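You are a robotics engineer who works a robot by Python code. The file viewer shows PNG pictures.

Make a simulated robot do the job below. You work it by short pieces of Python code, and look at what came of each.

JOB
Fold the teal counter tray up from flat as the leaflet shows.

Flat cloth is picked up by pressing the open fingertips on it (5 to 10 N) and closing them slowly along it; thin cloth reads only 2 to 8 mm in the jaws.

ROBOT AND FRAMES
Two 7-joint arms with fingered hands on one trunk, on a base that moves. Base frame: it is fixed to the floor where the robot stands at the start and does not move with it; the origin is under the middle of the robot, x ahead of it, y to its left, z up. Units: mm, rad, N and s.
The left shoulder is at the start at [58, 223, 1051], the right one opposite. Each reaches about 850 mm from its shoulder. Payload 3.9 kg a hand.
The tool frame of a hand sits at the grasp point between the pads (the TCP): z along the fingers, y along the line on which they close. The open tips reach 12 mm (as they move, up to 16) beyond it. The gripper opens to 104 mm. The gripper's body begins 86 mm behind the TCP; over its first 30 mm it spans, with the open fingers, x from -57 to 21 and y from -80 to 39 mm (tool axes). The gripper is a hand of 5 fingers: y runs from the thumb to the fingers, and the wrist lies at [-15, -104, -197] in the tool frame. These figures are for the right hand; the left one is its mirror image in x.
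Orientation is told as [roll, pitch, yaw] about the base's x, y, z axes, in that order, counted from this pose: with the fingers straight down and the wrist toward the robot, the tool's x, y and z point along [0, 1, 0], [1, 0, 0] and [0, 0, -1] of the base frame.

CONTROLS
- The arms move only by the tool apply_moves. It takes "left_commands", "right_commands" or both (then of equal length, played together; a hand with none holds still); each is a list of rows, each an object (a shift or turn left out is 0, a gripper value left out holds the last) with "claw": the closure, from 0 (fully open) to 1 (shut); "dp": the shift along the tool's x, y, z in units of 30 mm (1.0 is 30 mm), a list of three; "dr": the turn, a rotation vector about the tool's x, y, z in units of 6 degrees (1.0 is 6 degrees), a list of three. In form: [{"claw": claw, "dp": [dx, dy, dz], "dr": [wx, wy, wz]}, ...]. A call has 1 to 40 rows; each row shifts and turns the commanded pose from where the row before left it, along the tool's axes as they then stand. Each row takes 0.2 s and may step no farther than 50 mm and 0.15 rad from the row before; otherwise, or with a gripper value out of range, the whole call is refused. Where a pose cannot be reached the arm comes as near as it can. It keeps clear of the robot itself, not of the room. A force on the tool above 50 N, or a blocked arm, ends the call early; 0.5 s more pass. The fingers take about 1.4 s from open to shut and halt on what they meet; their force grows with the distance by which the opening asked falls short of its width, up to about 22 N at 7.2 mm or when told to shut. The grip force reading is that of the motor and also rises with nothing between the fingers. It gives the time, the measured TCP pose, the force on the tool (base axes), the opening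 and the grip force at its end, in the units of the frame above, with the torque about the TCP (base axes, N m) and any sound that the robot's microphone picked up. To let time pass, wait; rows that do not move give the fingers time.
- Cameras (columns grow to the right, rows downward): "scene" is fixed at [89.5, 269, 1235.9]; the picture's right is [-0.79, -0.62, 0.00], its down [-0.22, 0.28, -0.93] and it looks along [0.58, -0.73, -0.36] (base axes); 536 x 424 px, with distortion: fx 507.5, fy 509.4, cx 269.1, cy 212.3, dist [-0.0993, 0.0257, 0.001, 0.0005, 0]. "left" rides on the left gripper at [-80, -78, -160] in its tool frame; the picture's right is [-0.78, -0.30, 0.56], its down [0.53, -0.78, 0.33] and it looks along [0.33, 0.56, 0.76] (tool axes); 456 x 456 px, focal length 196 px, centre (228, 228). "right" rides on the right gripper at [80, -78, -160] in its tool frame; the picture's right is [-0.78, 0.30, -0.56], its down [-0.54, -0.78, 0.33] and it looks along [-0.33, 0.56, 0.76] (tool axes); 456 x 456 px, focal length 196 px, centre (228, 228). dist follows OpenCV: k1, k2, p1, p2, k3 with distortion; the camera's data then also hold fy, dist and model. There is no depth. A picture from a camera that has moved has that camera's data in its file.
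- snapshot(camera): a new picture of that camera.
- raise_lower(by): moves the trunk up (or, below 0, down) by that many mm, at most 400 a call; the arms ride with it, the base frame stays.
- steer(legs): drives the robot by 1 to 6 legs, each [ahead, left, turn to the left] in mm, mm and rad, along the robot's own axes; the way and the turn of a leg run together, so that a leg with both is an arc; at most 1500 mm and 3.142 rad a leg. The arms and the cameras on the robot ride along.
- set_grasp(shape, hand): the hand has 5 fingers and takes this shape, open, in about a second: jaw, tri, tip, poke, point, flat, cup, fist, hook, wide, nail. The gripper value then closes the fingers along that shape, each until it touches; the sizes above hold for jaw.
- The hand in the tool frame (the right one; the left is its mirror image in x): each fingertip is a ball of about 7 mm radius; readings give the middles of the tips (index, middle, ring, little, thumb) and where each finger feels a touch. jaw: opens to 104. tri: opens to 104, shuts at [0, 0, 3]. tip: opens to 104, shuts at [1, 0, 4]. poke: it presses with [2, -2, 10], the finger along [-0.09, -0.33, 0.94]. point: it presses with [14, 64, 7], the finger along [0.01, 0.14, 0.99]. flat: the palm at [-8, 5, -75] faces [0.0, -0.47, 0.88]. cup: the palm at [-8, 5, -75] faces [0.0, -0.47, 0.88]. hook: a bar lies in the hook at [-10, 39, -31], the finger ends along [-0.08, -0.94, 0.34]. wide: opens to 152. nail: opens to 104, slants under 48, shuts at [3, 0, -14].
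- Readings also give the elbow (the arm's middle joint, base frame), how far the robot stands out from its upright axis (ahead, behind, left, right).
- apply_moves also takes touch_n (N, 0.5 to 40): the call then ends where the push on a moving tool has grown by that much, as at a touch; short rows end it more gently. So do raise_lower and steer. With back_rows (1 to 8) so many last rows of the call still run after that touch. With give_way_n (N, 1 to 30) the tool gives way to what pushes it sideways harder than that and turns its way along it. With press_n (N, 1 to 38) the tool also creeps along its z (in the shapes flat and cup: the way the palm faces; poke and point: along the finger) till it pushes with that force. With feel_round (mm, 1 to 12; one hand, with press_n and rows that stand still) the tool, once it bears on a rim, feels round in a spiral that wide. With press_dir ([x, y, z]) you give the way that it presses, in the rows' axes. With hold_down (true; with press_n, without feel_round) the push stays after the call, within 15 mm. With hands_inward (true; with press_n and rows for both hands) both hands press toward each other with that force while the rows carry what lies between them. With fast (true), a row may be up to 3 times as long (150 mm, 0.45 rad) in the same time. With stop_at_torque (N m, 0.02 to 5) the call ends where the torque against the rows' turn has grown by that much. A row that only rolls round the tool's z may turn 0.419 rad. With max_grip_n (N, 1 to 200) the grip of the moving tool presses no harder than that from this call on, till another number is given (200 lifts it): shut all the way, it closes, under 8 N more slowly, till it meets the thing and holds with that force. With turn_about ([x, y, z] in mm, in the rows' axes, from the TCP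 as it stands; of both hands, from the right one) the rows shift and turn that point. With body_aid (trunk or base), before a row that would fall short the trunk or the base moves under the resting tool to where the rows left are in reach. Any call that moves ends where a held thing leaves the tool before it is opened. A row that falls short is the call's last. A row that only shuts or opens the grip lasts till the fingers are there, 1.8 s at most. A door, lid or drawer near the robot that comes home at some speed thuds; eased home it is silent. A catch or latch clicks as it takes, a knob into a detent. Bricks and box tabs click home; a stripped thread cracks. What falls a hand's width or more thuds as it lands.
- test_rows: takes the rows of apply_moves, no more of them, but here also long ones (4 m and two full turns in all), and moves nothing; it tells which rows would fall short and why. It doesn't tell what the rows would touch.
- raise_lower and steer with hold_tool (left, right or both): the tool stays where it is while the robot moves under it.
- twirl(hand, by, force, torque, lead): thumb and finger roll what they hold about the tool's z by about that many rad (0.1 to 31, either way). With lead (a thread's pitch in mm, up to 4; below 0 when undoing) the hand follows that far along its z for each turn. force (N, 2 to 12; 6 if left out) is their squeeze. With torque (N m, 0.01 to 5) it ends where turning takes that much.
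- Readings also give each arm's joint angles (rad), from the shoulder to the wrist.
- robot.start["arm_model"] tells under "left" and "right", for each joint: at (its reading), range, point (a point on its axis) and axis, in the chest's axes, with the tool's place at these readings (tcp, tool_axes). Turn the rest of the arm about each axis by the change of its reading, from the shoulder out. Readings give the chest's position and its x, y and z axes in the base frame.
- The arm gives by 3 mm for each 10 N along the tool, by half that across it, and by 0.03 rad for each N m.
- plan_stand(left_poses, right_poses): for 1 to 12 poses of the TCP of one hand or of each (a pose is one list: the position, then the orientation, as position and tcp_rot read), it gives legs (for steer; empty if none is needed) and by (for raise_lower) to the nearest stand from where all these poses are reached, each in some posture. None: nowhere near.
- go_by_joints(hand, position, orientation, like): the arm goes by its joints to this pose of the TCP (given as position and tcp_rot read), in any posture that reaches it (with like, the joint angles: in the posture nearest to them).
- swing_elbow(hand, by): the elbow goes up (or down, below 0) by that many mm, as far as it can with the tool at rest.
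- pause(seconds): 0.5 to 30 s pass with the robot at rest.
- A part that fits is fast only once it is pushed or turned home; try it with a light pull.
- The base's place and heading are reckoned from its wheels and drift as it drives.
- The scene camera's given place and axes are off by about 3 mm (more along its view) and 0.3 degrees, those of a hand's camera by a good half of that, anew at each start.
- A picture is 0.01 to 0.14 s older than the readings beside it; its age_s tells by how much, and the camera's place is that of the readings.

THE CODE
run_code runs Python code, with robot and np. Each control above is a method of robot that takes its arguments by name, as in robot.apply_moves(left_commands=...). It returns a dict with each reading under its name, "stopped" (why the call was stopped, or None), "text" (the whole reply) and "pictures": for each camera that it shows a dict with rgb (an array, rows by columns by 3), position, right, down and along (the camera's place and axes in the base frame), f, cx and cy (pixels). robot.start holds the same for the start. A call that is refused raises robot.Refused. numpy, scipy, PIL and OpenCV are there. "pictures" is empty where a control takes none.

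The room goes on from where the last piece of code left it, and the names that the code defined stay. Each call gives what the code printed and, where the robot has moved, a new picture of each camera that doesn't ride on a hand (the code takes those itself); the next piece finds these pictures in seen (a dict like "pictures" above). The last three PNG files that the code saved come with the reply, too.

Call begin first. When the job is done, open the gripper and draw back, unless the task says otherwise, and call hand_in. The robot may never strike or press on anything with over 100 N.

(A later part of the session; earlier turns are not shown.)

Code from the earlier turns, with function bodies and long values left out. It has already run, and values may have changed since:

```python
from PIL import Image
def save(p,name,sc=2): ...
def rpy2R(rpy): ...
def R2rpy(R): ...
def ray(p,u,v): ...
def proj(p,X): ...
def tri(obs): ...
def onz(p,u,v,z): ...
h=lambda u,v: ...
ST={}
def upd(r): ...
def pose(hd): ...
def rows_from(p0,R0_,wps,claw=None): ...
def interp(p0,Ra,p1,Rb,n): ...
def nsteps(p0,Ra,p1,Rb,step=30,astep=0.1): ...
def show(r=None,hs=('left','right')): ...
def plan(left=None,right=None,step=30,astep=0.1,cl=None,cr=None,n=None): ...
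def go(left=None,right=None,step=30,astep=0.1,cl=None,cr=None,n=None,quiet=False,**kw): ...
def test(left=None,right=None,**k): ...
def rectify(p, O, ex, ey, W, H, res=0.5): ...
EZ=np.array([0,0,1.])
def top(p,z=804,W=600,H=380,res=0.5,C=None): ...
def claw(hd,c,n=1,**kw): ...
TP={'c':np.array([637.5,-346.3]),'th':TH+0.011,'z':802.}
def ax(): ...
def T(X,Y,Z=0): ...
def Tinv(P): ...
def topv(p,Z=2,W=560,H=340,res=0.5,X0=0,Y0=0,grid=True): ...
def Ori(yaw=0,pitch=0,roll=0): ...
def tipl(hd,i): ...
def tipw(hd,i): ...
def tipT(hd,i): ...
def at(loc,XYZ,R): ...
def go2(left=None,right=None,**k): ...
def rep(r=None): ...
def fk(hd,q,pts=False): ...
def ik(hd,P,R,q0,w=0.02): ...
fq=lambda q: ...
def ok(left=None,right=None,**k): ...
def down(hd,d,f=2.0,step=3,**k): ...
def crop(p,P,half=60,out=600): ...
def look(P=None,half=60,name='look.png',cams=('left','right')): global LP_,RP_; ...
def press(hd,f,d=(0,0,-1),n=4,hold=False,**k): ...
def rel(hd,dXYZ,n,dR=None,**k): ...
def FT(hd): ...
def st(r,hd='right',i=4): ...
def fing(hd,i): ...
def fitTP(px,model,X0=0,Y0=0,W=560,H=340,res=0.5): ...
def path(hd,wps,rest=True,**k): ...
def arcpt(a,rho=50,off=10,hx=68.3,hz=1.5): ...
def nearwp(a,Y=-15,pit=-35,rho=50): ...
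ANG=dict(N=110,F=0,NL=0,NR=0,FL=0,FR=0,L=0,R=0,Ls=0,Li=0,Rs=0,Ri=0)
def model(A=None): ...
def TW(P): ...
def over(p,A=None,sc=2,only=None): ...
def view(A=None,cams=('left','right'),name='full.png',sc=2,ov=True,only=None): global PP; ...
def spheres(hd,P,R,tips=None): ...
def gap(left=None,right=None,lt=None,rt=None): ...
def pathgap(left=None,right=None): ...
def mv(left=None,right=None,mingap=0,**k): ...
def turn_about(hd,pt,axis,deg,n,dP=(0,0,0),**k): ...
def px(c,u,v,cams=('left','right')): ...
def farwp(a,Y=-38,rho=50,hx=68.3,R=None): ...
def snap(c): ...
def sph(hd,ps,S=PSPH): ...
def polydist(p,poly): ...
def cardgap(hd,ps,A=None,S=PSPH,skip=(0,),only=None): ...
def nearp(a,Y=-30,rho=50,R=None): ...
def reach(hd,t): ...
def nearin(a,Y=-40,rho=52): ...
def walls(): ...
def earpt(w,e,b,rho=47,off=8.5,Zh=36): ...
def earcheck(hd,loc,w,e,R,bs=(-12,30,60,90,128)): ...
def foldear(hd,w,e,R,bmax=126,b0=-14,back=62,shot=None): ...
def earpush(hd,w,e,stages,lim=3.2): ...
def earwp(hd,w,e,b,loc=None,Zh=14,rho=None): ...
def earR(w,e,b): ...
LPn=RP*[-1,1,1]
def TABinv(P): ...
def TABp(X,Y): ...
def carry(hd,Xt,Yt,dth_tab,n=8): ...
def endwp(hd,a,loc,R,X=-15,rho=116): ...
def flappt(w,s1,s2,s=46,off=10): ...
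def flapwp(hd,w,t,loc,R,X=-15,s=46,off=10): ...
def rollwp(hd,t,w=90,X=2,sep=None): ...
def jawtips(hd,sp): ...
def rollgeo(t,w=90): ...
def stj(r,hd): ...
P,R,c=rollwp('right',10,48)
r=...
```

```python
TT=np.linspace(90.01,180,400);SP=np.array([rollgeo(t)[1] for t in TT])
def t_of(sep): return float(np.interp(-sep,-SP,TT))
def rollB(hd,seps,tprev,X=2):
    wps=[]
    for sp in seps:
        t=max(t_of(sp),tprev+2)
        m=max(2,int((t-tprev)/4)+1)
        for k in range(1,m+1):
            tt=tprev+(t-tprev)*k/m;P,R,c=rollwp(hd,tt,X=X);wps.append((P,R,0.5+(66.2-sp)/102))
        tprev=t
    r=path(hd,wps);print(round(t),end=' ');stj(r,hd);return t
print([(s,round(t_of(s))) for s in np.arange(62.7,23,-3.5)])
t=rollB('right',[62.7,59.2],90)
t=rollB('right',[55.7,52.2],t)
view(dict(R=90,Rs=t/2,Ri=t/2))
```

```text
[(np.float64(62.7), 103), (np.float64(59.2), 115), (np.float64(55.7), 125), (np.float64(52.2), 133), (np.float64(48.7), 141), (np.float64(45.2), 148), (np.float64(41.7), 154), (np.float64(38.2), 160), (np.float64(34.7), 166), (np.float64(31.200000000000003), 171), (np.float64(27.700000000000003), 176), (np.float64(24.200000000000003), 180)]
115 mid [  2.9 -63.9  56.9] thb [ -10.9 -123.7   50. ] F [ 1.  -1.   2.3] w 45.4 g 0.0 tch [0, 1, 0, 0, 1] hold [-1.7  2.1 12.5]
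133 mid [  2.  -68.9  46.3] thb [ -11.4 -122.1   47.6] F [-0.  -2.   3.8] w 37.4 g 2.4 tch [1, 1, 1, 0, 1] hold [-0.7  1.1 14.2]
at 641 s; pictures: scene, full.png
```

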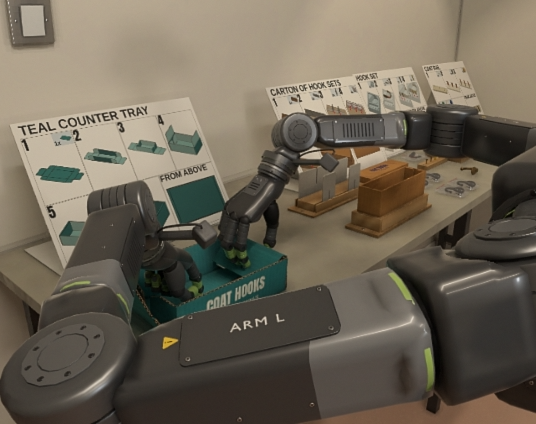

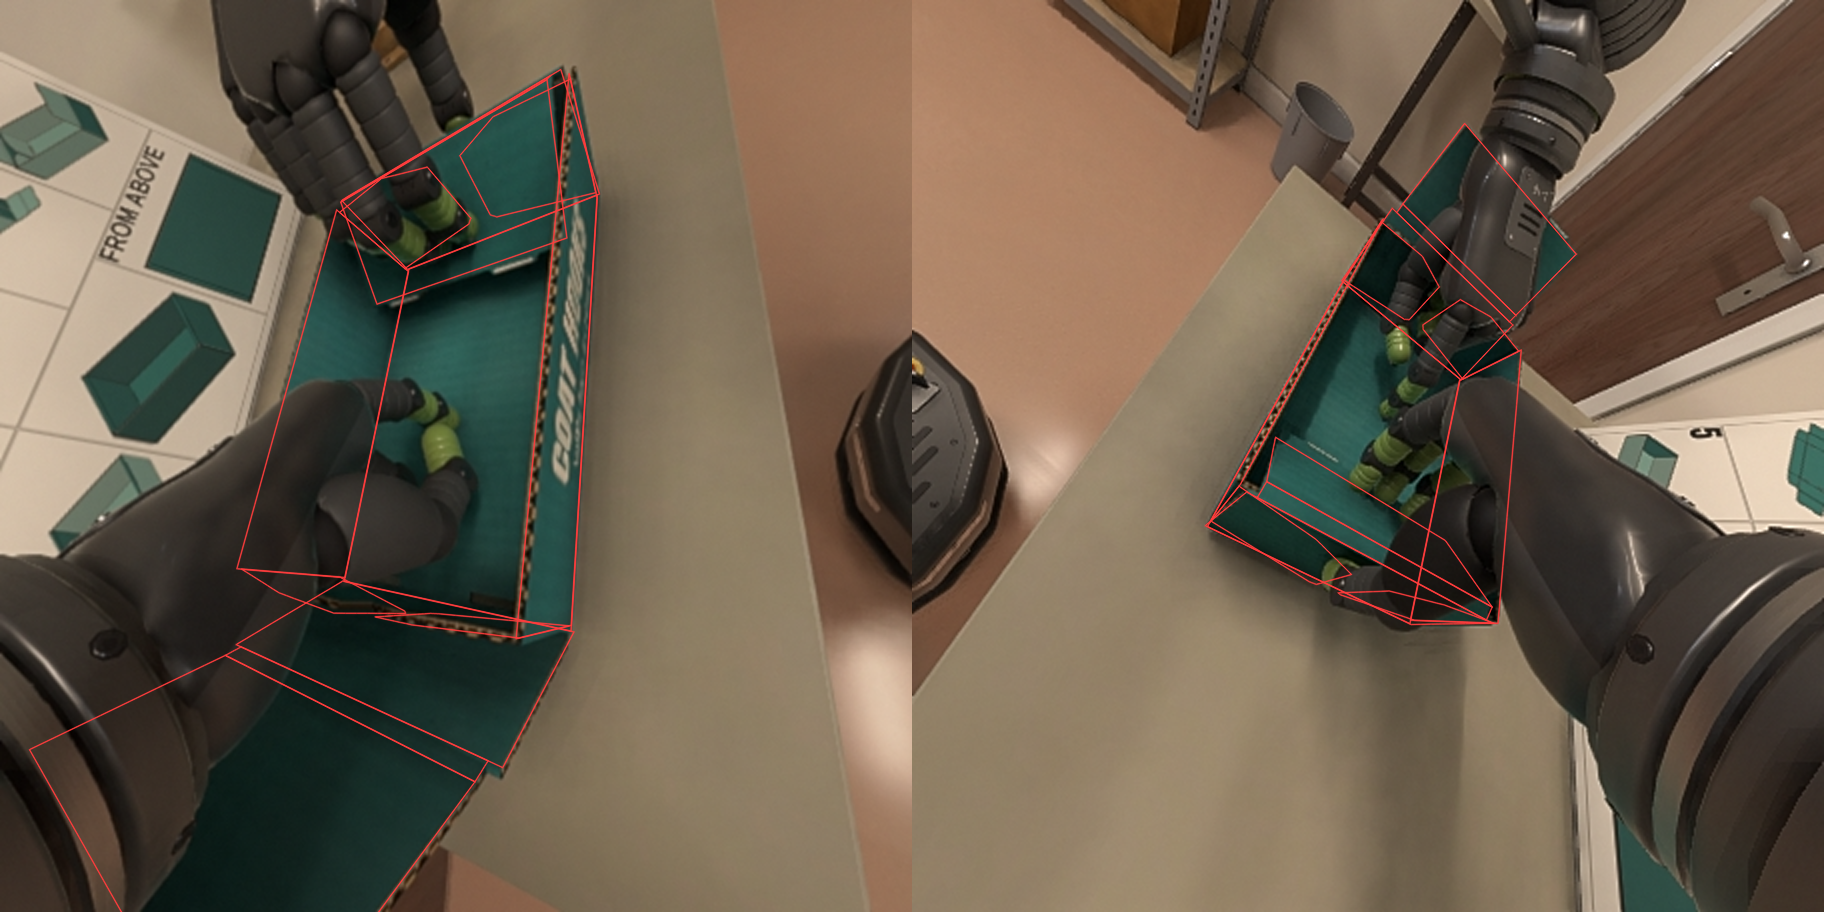

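```python
t=rollB('right',[48.7,45.2],t)
t=rollB('right',[41.7,38.2],t)
view(dict(R=90,Rs=t/2,Ri=t/2),name='a.png')
t=rollB('right',[34.7],t)
t=rollB('right',[31.2],t)
view(ov=False)
```

```text
148 mid [  0.8 -75.3  37.5] thb [ -11.4 -121.6   42.7] F [ 0.6 -1.8  3.5] w 32.8 g 4.6 tch [1, 0, 1, 0, 1] hold [-1.2  0.8 13.3]
160 mid [  2.7 -85.1  30.2] thb [  -9.  -122.7   38.3] F [0.2 0.2 1.8] w 22.8 g 2.3 tch [1, 1, 0, 0, 1] hold [-0.5  1.9 12.9]
166 mid [  0.6 -87.1  29.8] thb [ -10.5 -122.2   38.9] F [1.7 0.1 0.4] w 20.4 g 1.6 tch [1, 0, 1, 0, 1] hold [-1.3  2.  13.4]
171 mid [  2.3 -90.1  29.2] thb [  -9.4 -121.4   35.9] F [-1.8  0.1  4.2] w 17.1 g 4.0 tch [1, 1, 1, 0, 1] hold [-0.5  1.  13.6]
at 648 s; pictures: scene, a.png, full.png
```

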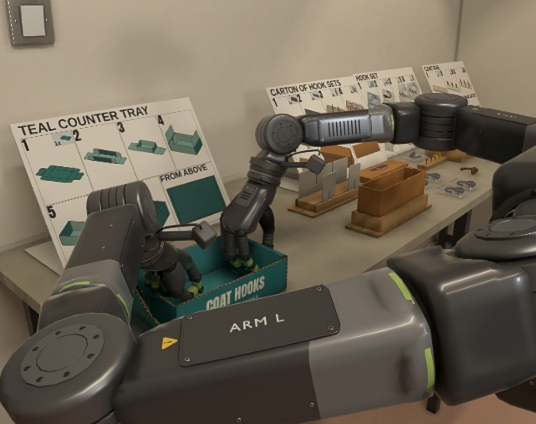

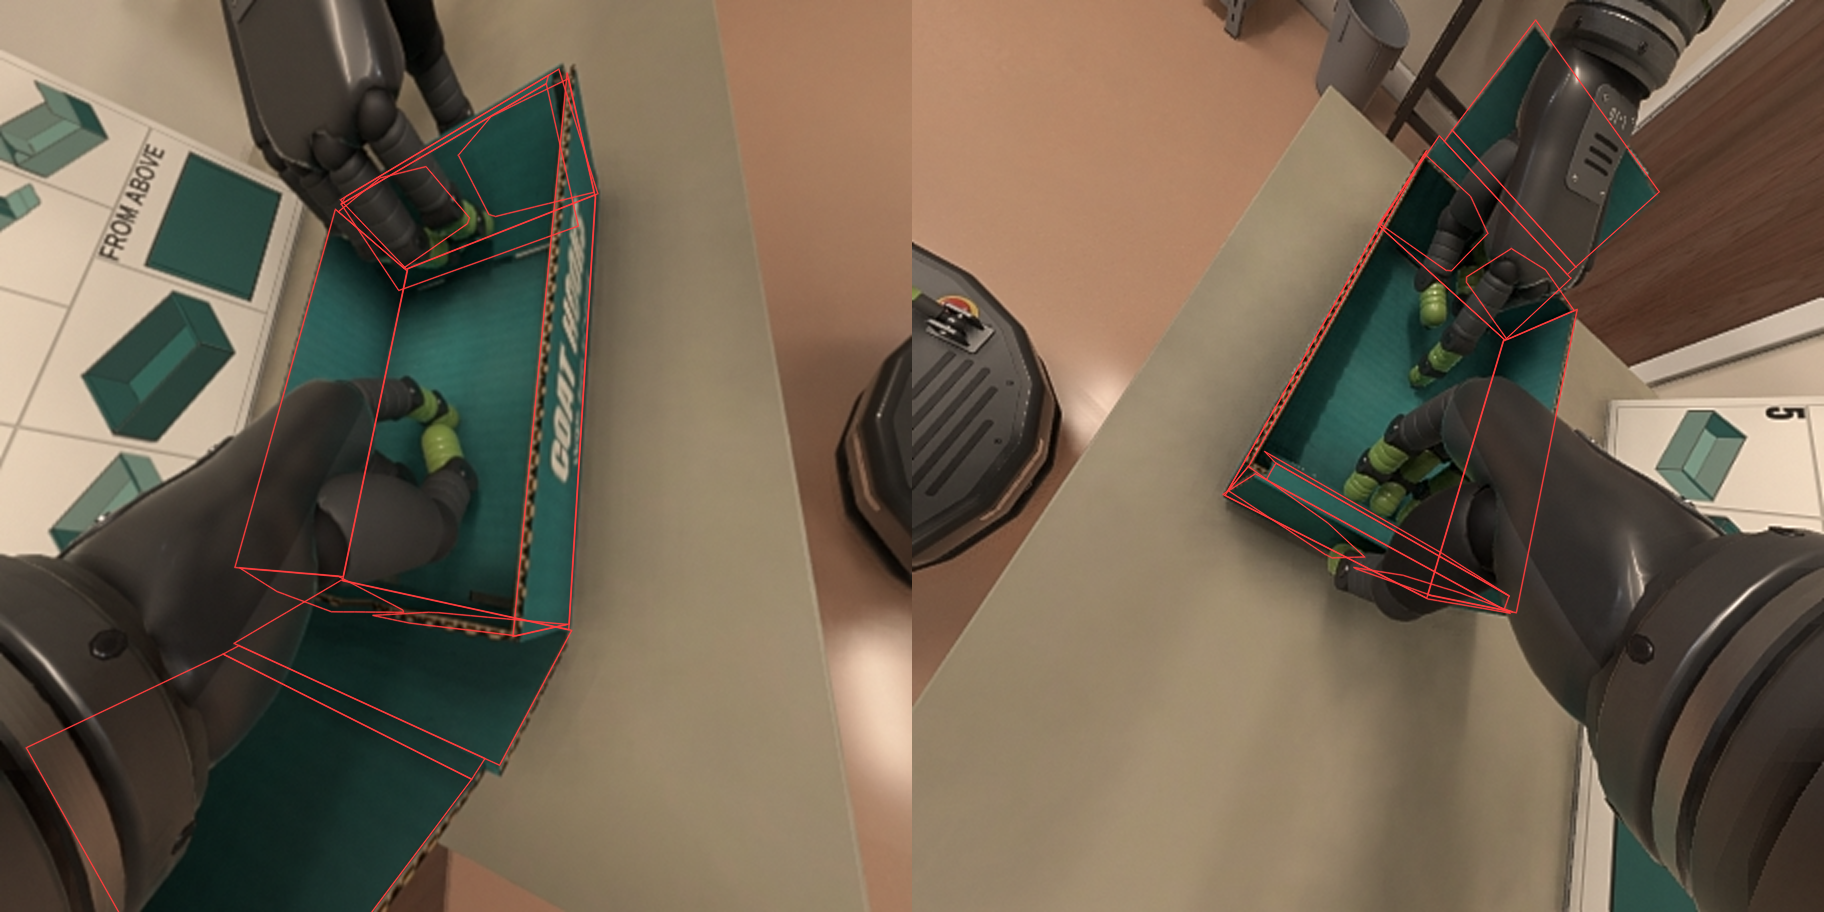

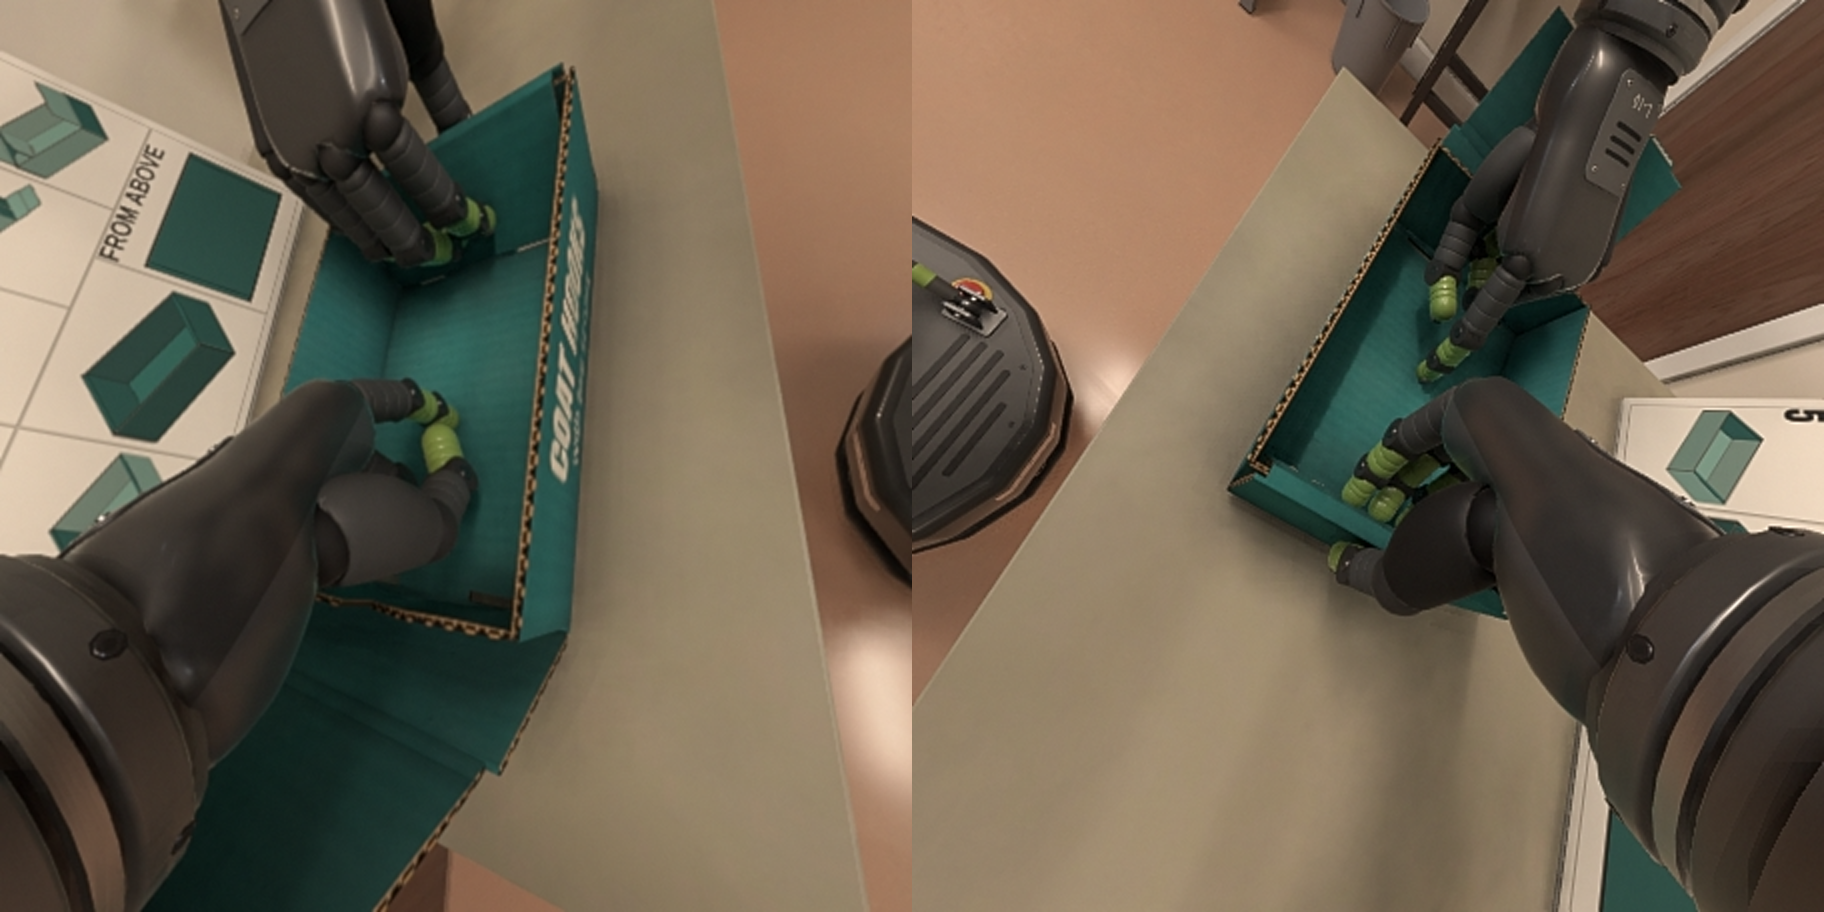

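```python
import inspect
print(t)
t=rollB('right',[27.7],t)
view(cams=('left','right'),ov=False)
```

```text
171.0904098863466
176 mid [  2.1 -91.   30.5] thb [  -9.8 -121.4   36.9] F [-1.9  2.7  5.1] w 16.8 g 13.5 tch [1, 1, 1, 0, 1] hold [ 0.   0.5 13. ]
at 649 s; pictures: scene, full.png
```

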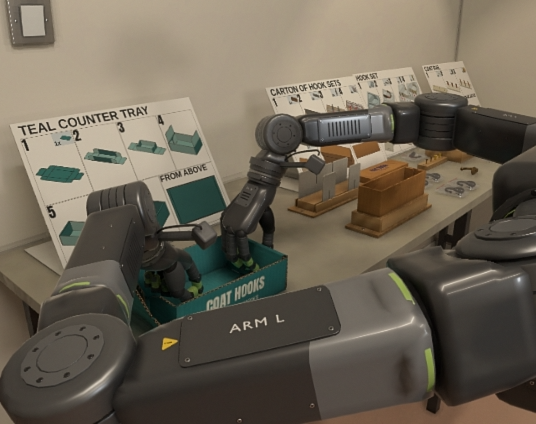

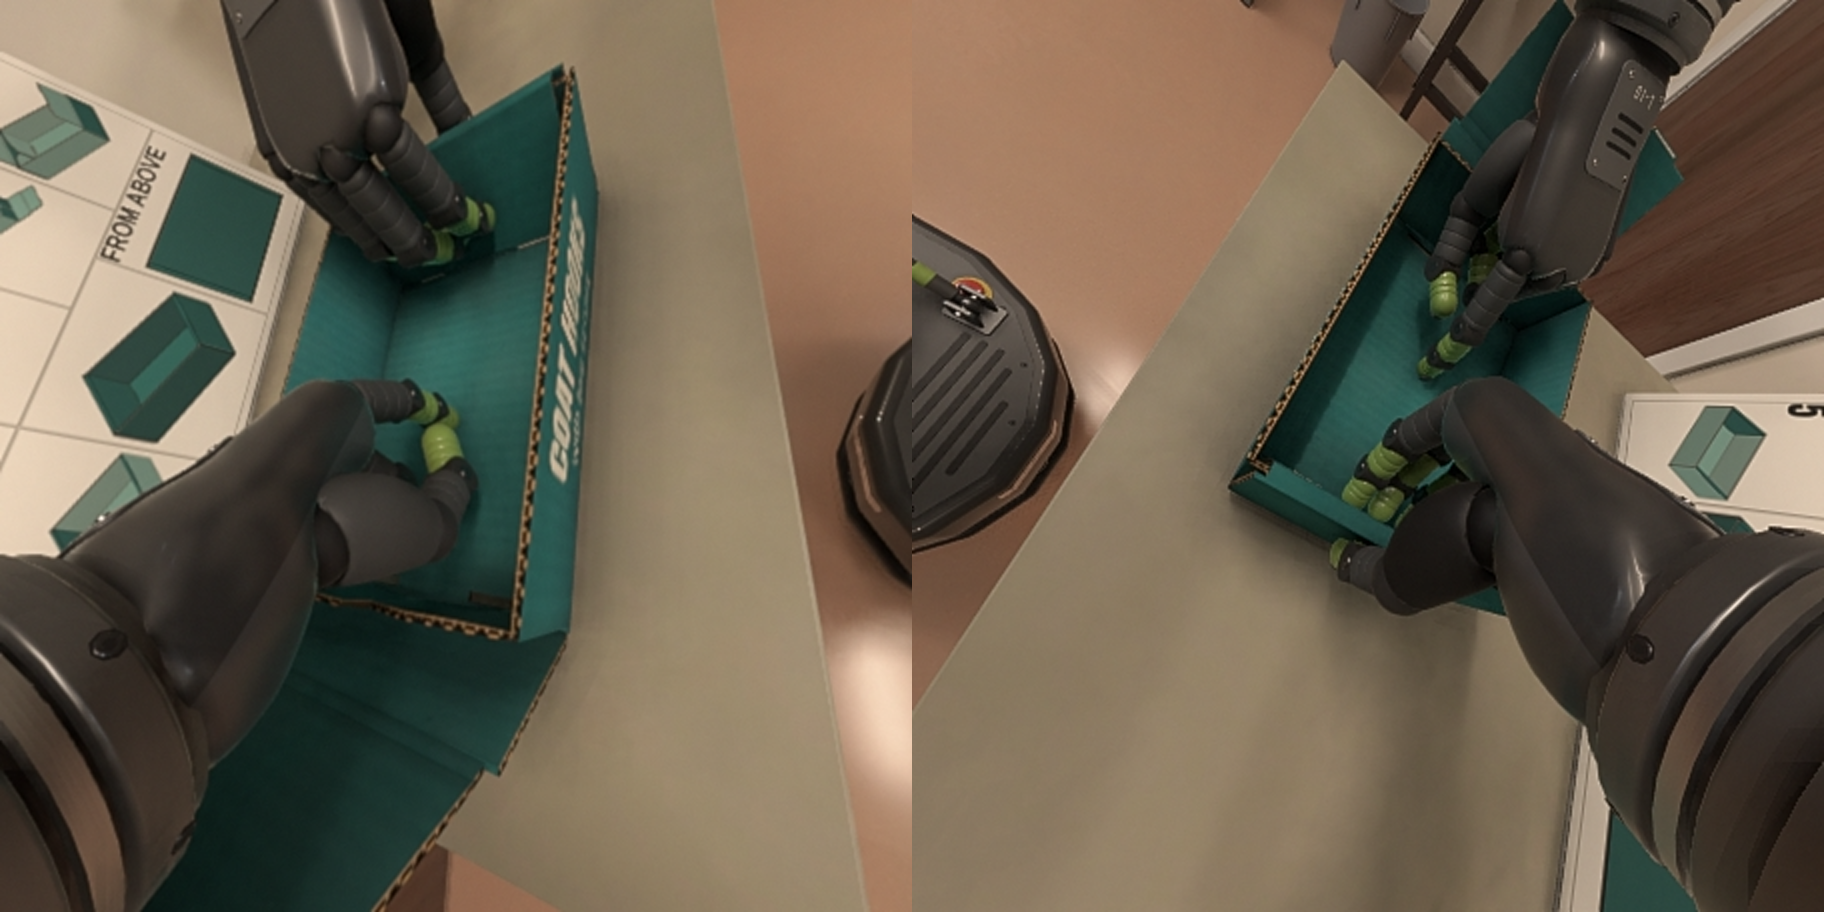

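```python
from PIL import Image
p=PP['left']['rgb']
Image.fromarray(p[20:170,170:320]).resize((1050,1050),Image.LANCZOS).save('z.png')
```

```text
at 649 s; pictures: z.png
```

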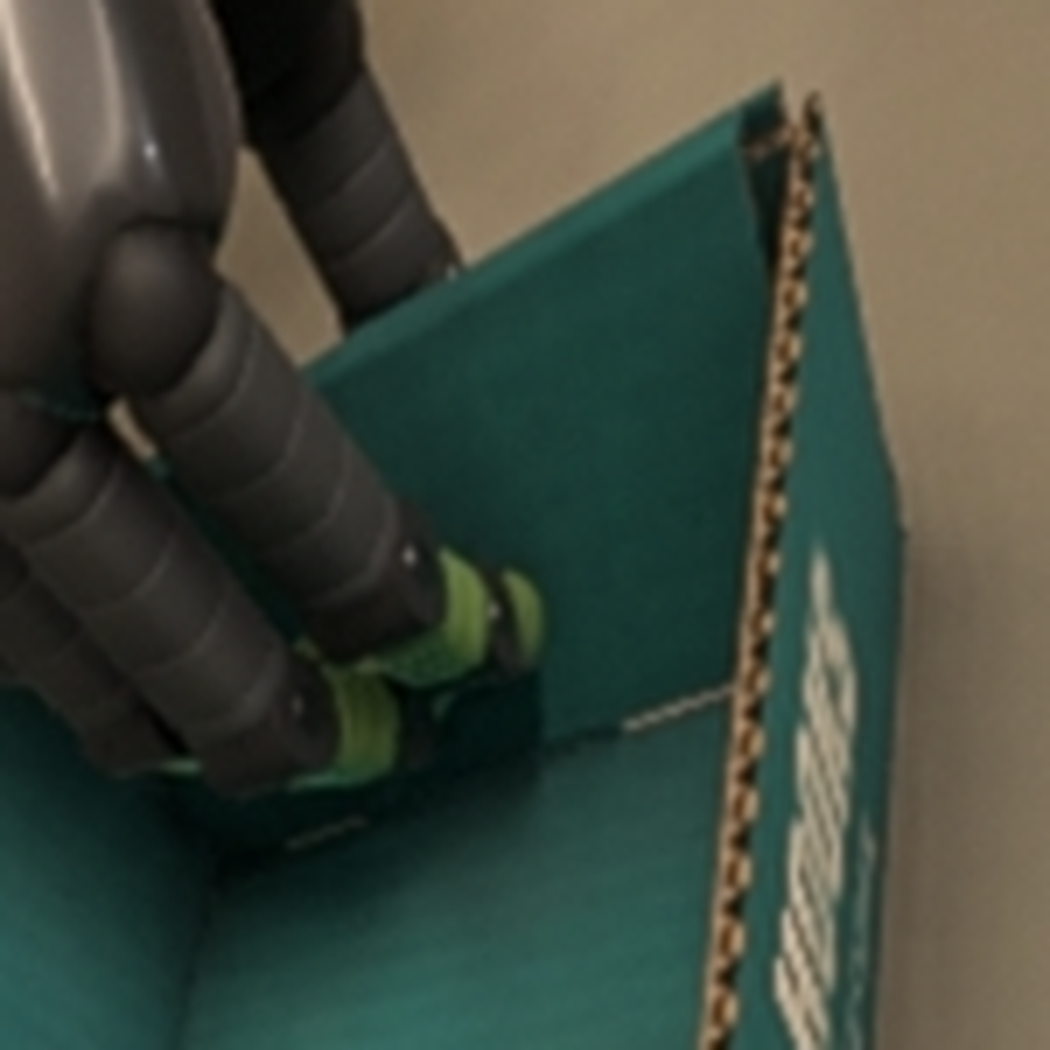

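```python
c0=0.5+(66.2-27.7)/102;print(c0)
r=claw('right',c0+0.035,4);stj(r,'right')
view(cams=('left','right'),ov=False)
p=PP['left']['rgb']
Image.fromarray(p[20:170,170:320]).resize((900,900),Image.LANCZOS).save('z.png')
```

```text
0.8774509803921569
mid [  2.5 -97.8  30. ] thb [  -9.6 -120.5   36.6] F [-3.7 -3.6  4.6] w 13.6 g 15.3 tch [1, 1, 1, 0, 1] hold [ 0.9  2.1 13.8]
at 650 s; pictures: scene, full.png, z.png
```

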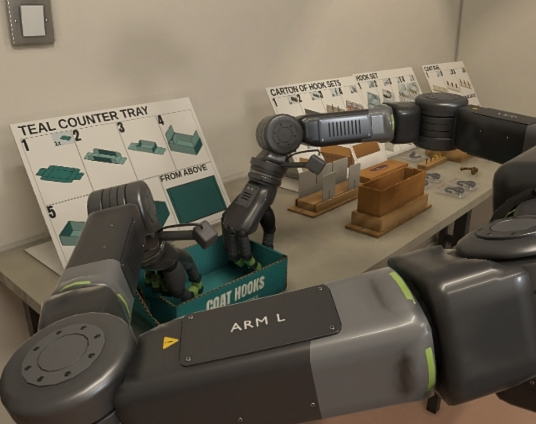

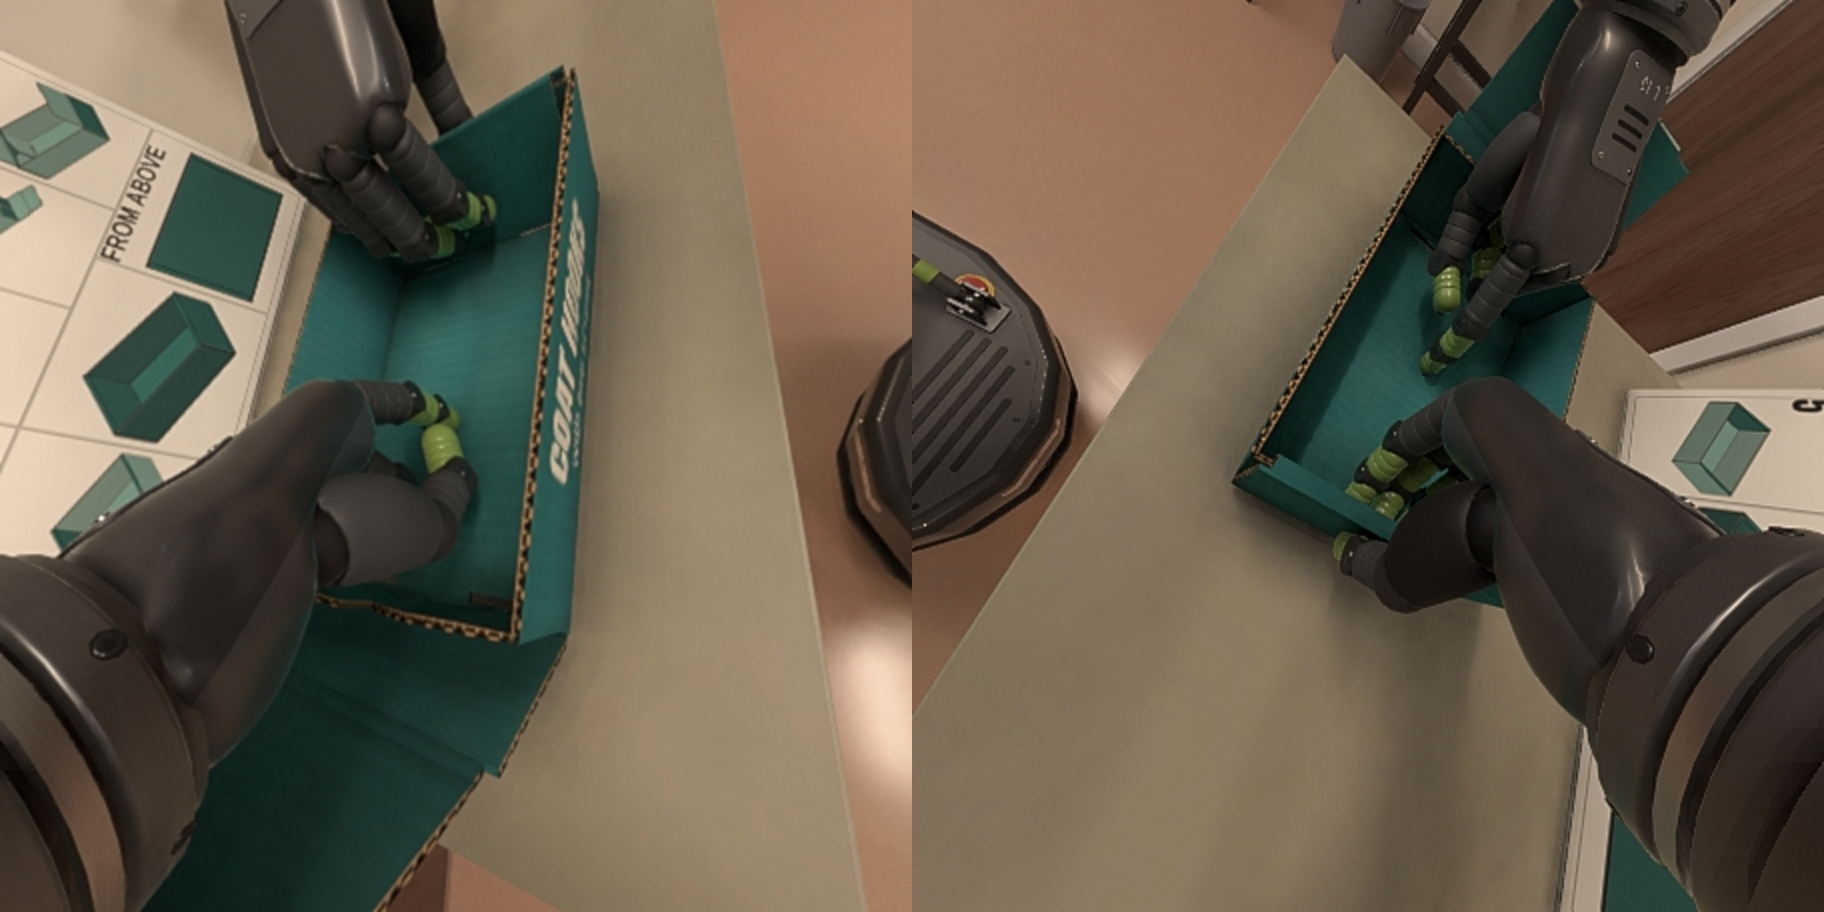

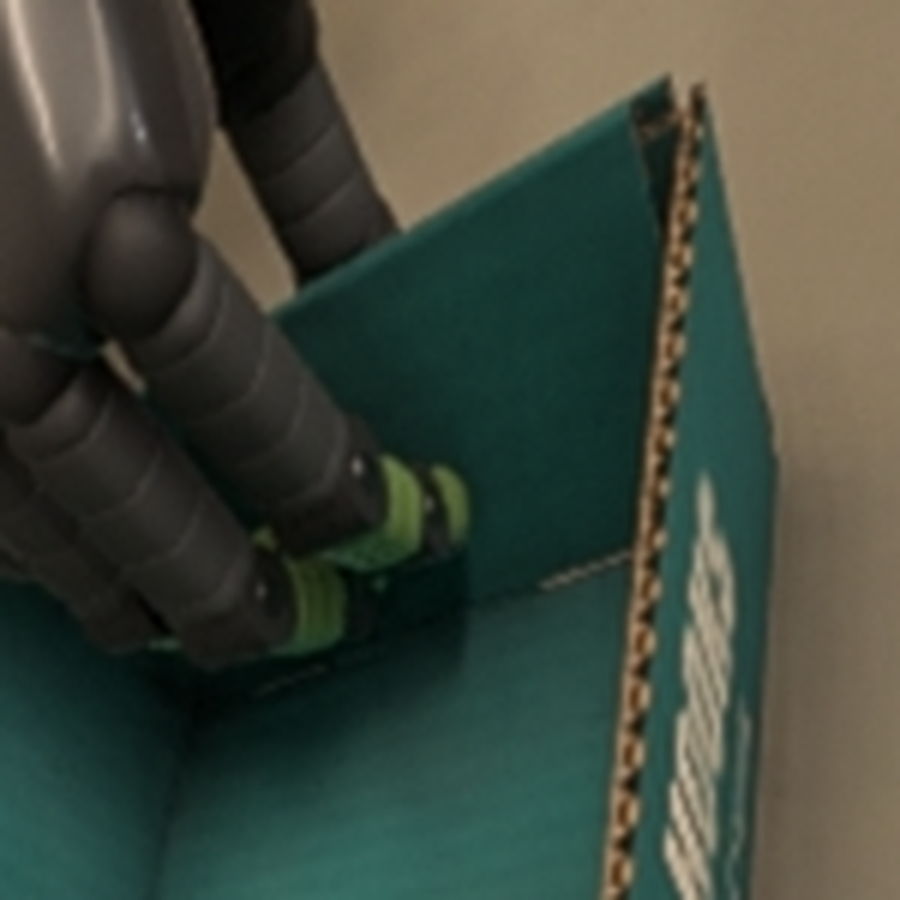

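```python
print(r['text'])
print({k:v for k,v in r.items() if k not in('text','pictures')}.keys())
print(ANG)
A=dict(ANG);A.update(R=90,Rs=90,Ri=90)
view(A,cams=('left',),sc=3)
```

```text
t: 650.2
left_position: [613.2, -170.0, 812.5]
left_tcp_rot: [0.0, 0.048, -1.143]
left_ft_force: [1.2, 2.0, 13.8]
left_mean force: [0.33, 1.13, 13.18]
left_still pressing with: 14
left_ft_torque: [-0.87, -0.2, 0.1]
left_grip_width: 0.2
left_finger_force: 0.1
left_shape: point
left_fingertips: [[-14.4, 62.0, 0.4], [9.4, -6.6, -56.5], [25.3, -10.1, -62.7], [37.3, -9.9, -66.7], [-18.2, 31.3, -26.9]]
left_touch: [[-14.1, 67.2, 4.6], -, -, -, -]
left_joint angles: [1.398, 0.885, -1.21, 1.653, 1.576, -1.119, -0.377]
left_elbow: [365.3, 127.5, 985.2]
right_position: [596.6, -354.2, 835.6]
right_tcp_rot: [0.0, 0.224, 1.396]
right_ft_force: [-4.2, -3.1, 4.6]
right_mean force: [-3.1, -1.27, 5.12]
right_ft_torque: [-0.01, -0.01, 0.06]
right_grip_width: 13.6
right_finger_force: 15.3
right_shape: jaw
right_fingertips: [[5.9, 11.4, 3.3], [-11.0, 12.0, 3.0], [-26.8, 12.8, 0.5], [-41.2, 11.7, -12.2], [0.2, -12.0, 1.7]]
right_touch: [[5.0, 6.5, 4.0], [-10.4, 6.3, 4.6], [-27.8, 7.2, 1.0], -, [-0.5, -7.7, 1.3]]
right_joint angles: [1.778, 0.3, -1.641, 1.325, 1.822, -1.15, -0.504]
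right_elbow: [406.5, -645.3, 1062.5]
right joints allow a turn about the tool's z of: [2.967, -1.047]
trunk travel left (down, up): [-176.0, 215.0]
robot x, y, heading: [58.7, -316.4, -0.087]
stands out: [610.0, 424.0, 541.0, 368.0]
chest position: [75.2, -316.8, 1058.2]
chest axes: [[0.9828, -0.0835, -0.1649], [0.0846, 0.9964, -0.0005], [0.1643, -0.0135, 0.9863]]
dict_keys(['stopped', 't', 'left_position', 'left_tcp_rot', 'left_ft_force', 'left_mean force', 'left_still pressing with', 'left_ft_torque', 'left_grip_width', 'left_finger_force', 'left_shape', 'left_fingertips', 'left_touch', 'left_joint angles', 'left_elbow', 'right_position', 'right_tcp_rot', 'right_ft_force', 'right_mean force', 'right_ft_torque', 'right_grip_width', 'right_finger_force', 'right_shape', 'right_fingertips', 'right_touch', 'right_joint angles', 'right_elbow', "right joints allow a turn about the tool's z of", 'trunk travel left (down, up)', 'robot x, y, heading', 'stands out', 'chest position', 'chest axes'])
{'N': 86, 'F': 83, 'NL': 84, 'NR': 83, 'FL': 82, 'FR': 83, 'L': 61, 'R': 63, 'Ls': 4, 'Li': 4, 'Rs': 5, 'Ri': 5}
at 650 s; pictures: full.png
```

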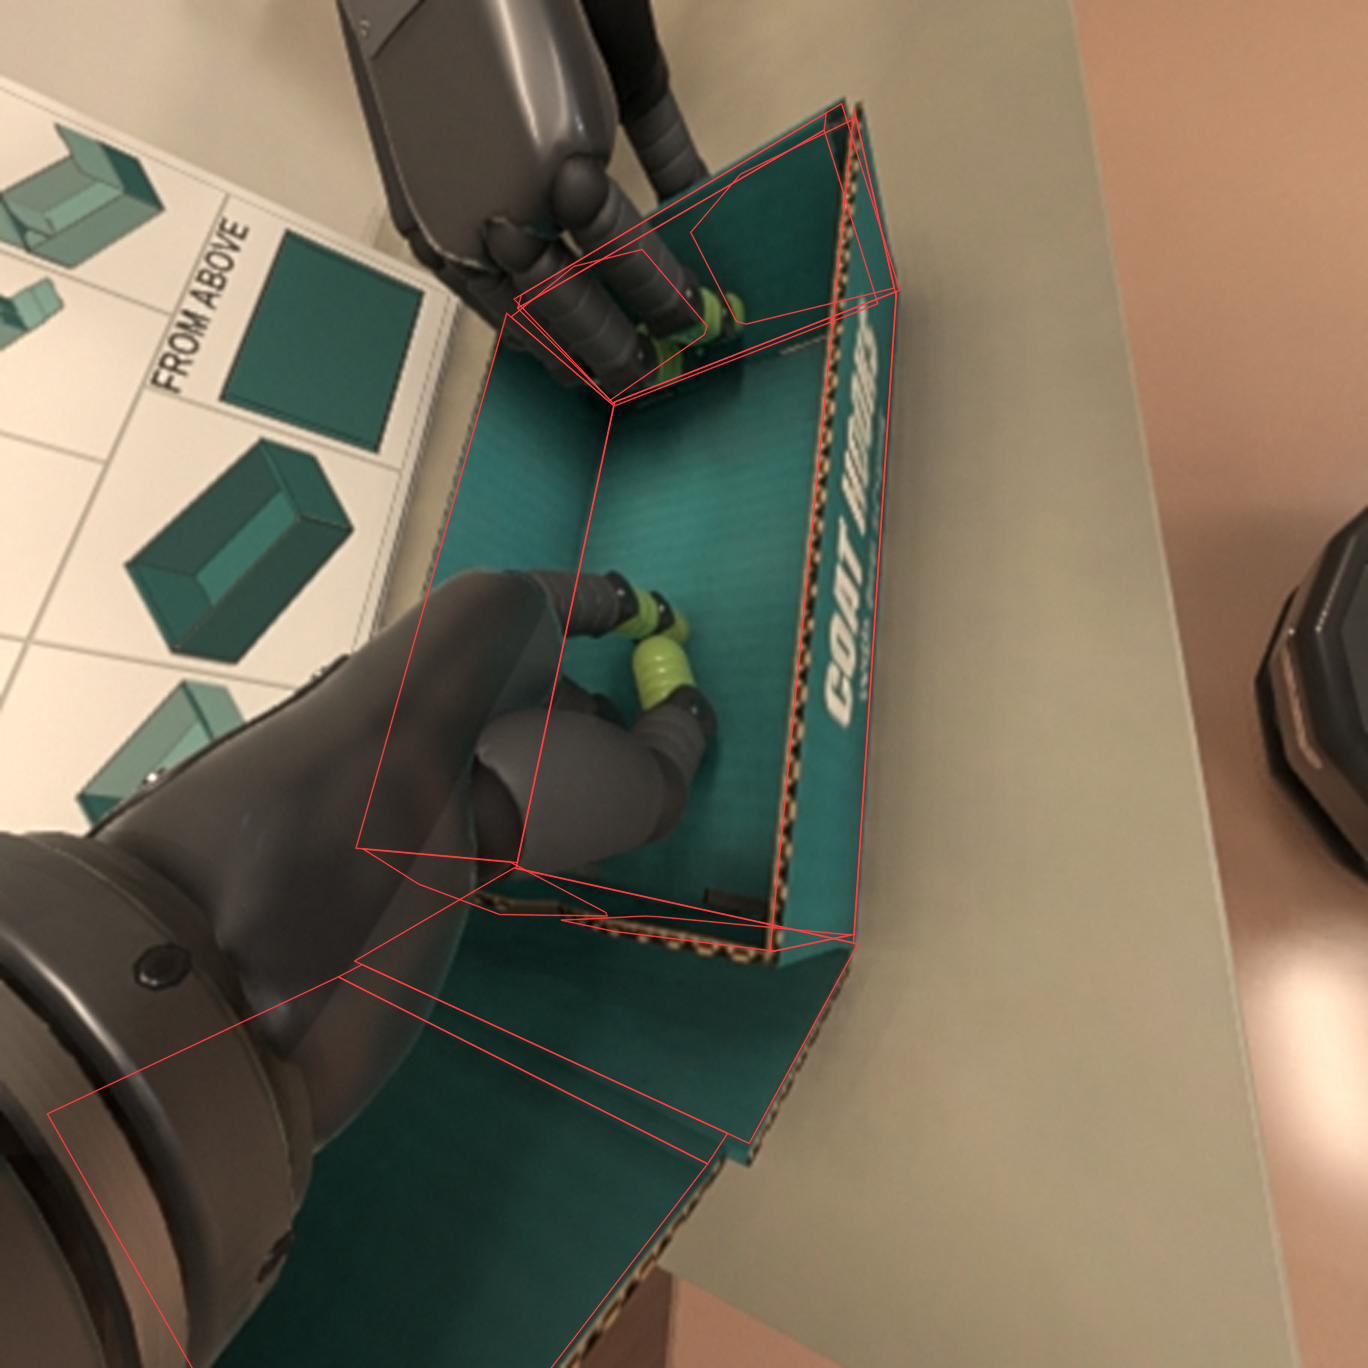

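```python
r=claw('right',c0+0.07,4);stj(r,'right')
print(r['right_fingertips'],r['right_touch'])
view(cams=('left','right'),ov=False)
p=PP['left']['rgb']
Image.fromarray(p[20:170,170:320]).resize((900,900),Image.LANCZOS).save('z.png')
```

```text
mid [   2.4 -100.2   31. ] thb [ -10.5 -119.9   36.4] F [-2.2 -4.   5.5] w 11.1 g 17.7 tch [1, 1, 1, 0, 1] hold [-0.1  2.  13.7]
[[6.4, 7.6, 1.5], [-10.9, 10.1, 2.2], [-26.8, 10.9, 0.6], [-42.0, 9.7, -12.1], [1.2, -10.8, 1.5]] [[5.9, 4.3, 4.0], [-10.5, 5.3, 4.1], [-27.9, 4.9, 0.6], None, [0.2, -5.7, 1.3]]
at 651 s; pictures: scene, full.png, z.png
```

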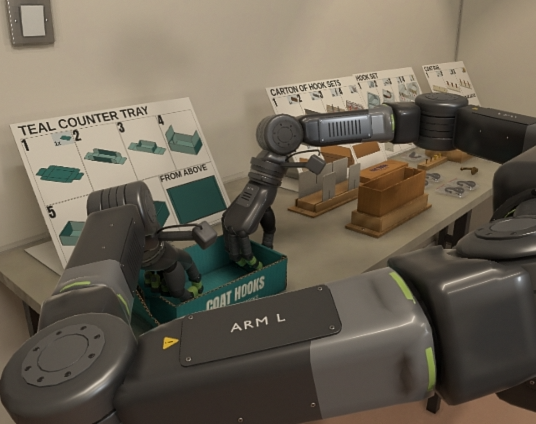

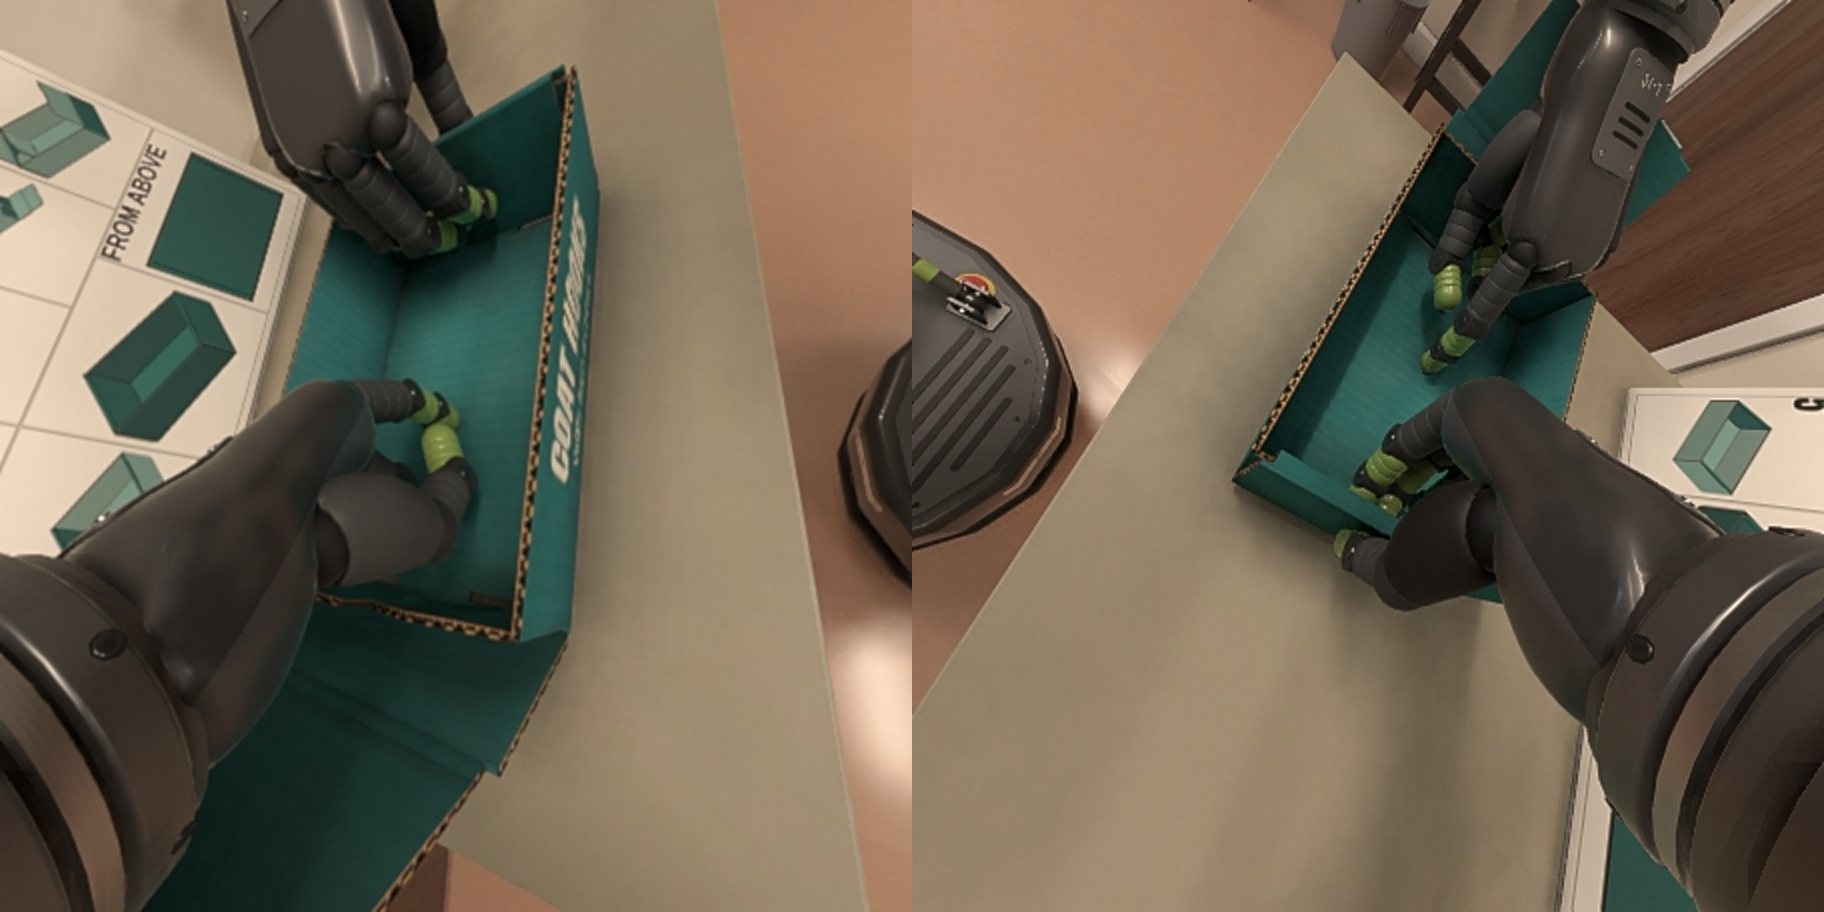

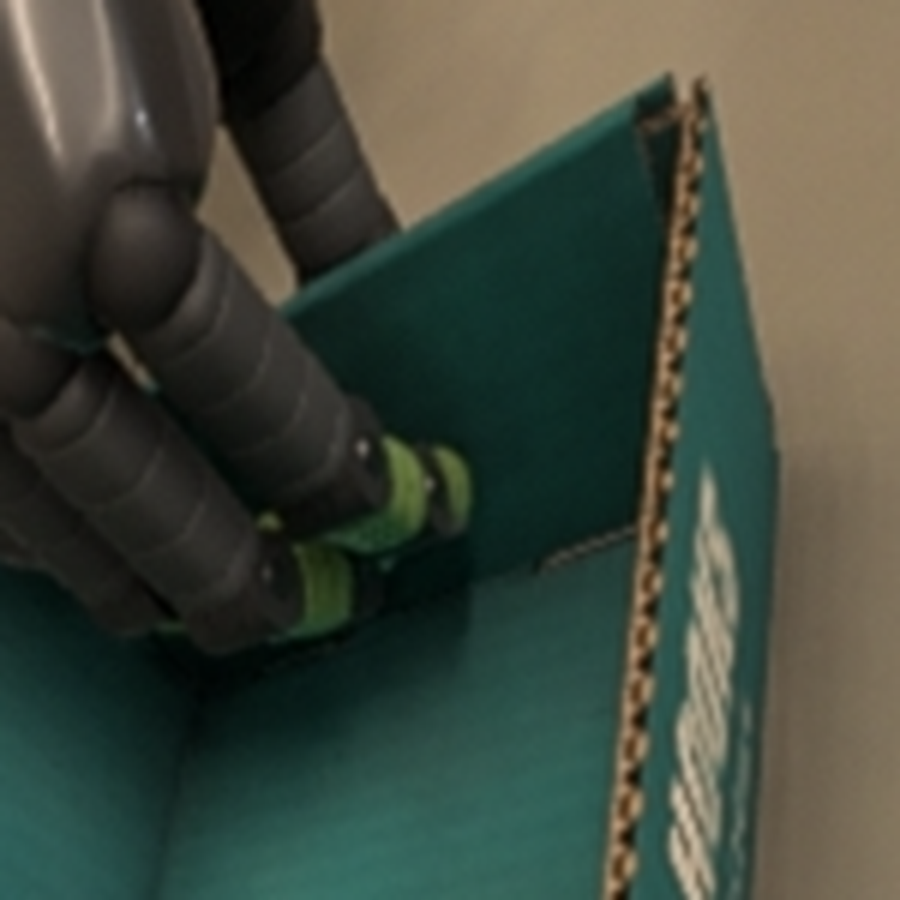

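```python
print(r['text'])
```

```text
t: 651.3
left_position: [613.6, -169.5, 812.1]
left_tcp_rot: [0.0, 0.046, -1.143]
left_ft_force: [0.2, 2.0, 13.7]
left_mean force: [0.31, 2.36, 14.02]
left_still pressing with: 14
left_ft_torque: [-0.93, -0.2, 0.04]
left_grip_width: 0.2
left_finger_force: 0.1
left_shape: point
left_fingertips: [[-14.2, 62.4, 0.1], [9.4, -6.6, -56.5], [25.3, -10.1, -62.7], [37.3, -9.9, -66.7], [-18.2, 31.3, -26.9]]
left_touch: [[-14.7, 68.1, 5.5], -, -, -, -]
left_joint angles: [1.398, 0.885, -1.21, 1.651, 1.576, -1.119, -0.38]
left_elbow: [364.2, 125.6, 986.4]
right_position: [596.5, -354.9, 835.4]
right_tcp_rot: [0.0, 0.226, 1.394]
right_ft_force: [-2.7, -3.7, 5.5]
right_mean force: [-3.16, -3.86, 4.96]
right_ft_torque: [0.01, 0.0, 0.01]
right_grip_width: 11.1
right_finger_force: 17.7
right_shape: jaw
right_fingertips: [[6.4, 7.6, 1.5], [-10.9, 10.1, 2.2], [-26.8, 10.9, 0.6], [-42.0, 9.7, -12.1], [1.2, -10.8, 1.5]]
right_touch: [[5.9, 4.3, 4.0], [-10.5, 5.3, 4.1], [-27.9, 4.9, 0.6], -, [0.2, -5.7, 1.3]]
right_joint angles: [1.778, 0.3, -1.641, 1.325, 1.822, -1.152, -0.504]
right_elbow: [406.5, -645.3, 1062.5]
right joints allow a turn about the tool's z of: [2.967, -1.047]
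trunk travel left (down, up): [-176.0, 215.0]
robot x, y, heading: [58.7, -316.3, -0.087]
stands out: [610.0, 424.0, 541.0, 369.0]
chest position: [75.2, -316.9, 1058.2]
chest axes: [[0.9828, -0.0836, -0.165], [0.0847, 0.9964, -0.0003], [0.1644, -0.0137, 0.9863]]
at 651 s; pictures: none, as the robot has not moved
```

```python
r=claw('right',1.0,4);stj(r,'right')
print(r['right_fingertips'],r['right_touch'])
view(cams=('left','right'),ov=False)
p=PP['left']['rgb']
Image.fromarray(p[20:170,170:320]).resize((900,900),Image.LANCZOS).save('z.png')
```

```text
mid [   3.1 -100.3   30.2] thb [ -10.5 -119.9   36.4] F [-3.4 -4.6  3.8] w 10.8 g 21.8 tch [1, 1, 1, 0, 1] hold [ 1.2  1.2 14.4]
[[6.4, 7.6, 1.5], [-11.6, 10.2, 3.0], [-28.3, 9.9, -0.5], [-42.0, 9.7, -12.1], [1.2, -10.8, 1.5]] [[5.9, 4.1, 3.2], [-10.8, 5.1, 3.6], [-27.9, 4.6, 0.5], None, [0.5, -6.3, 0.9]]
at 652 s; pictures: scene, full.png, z.png
```

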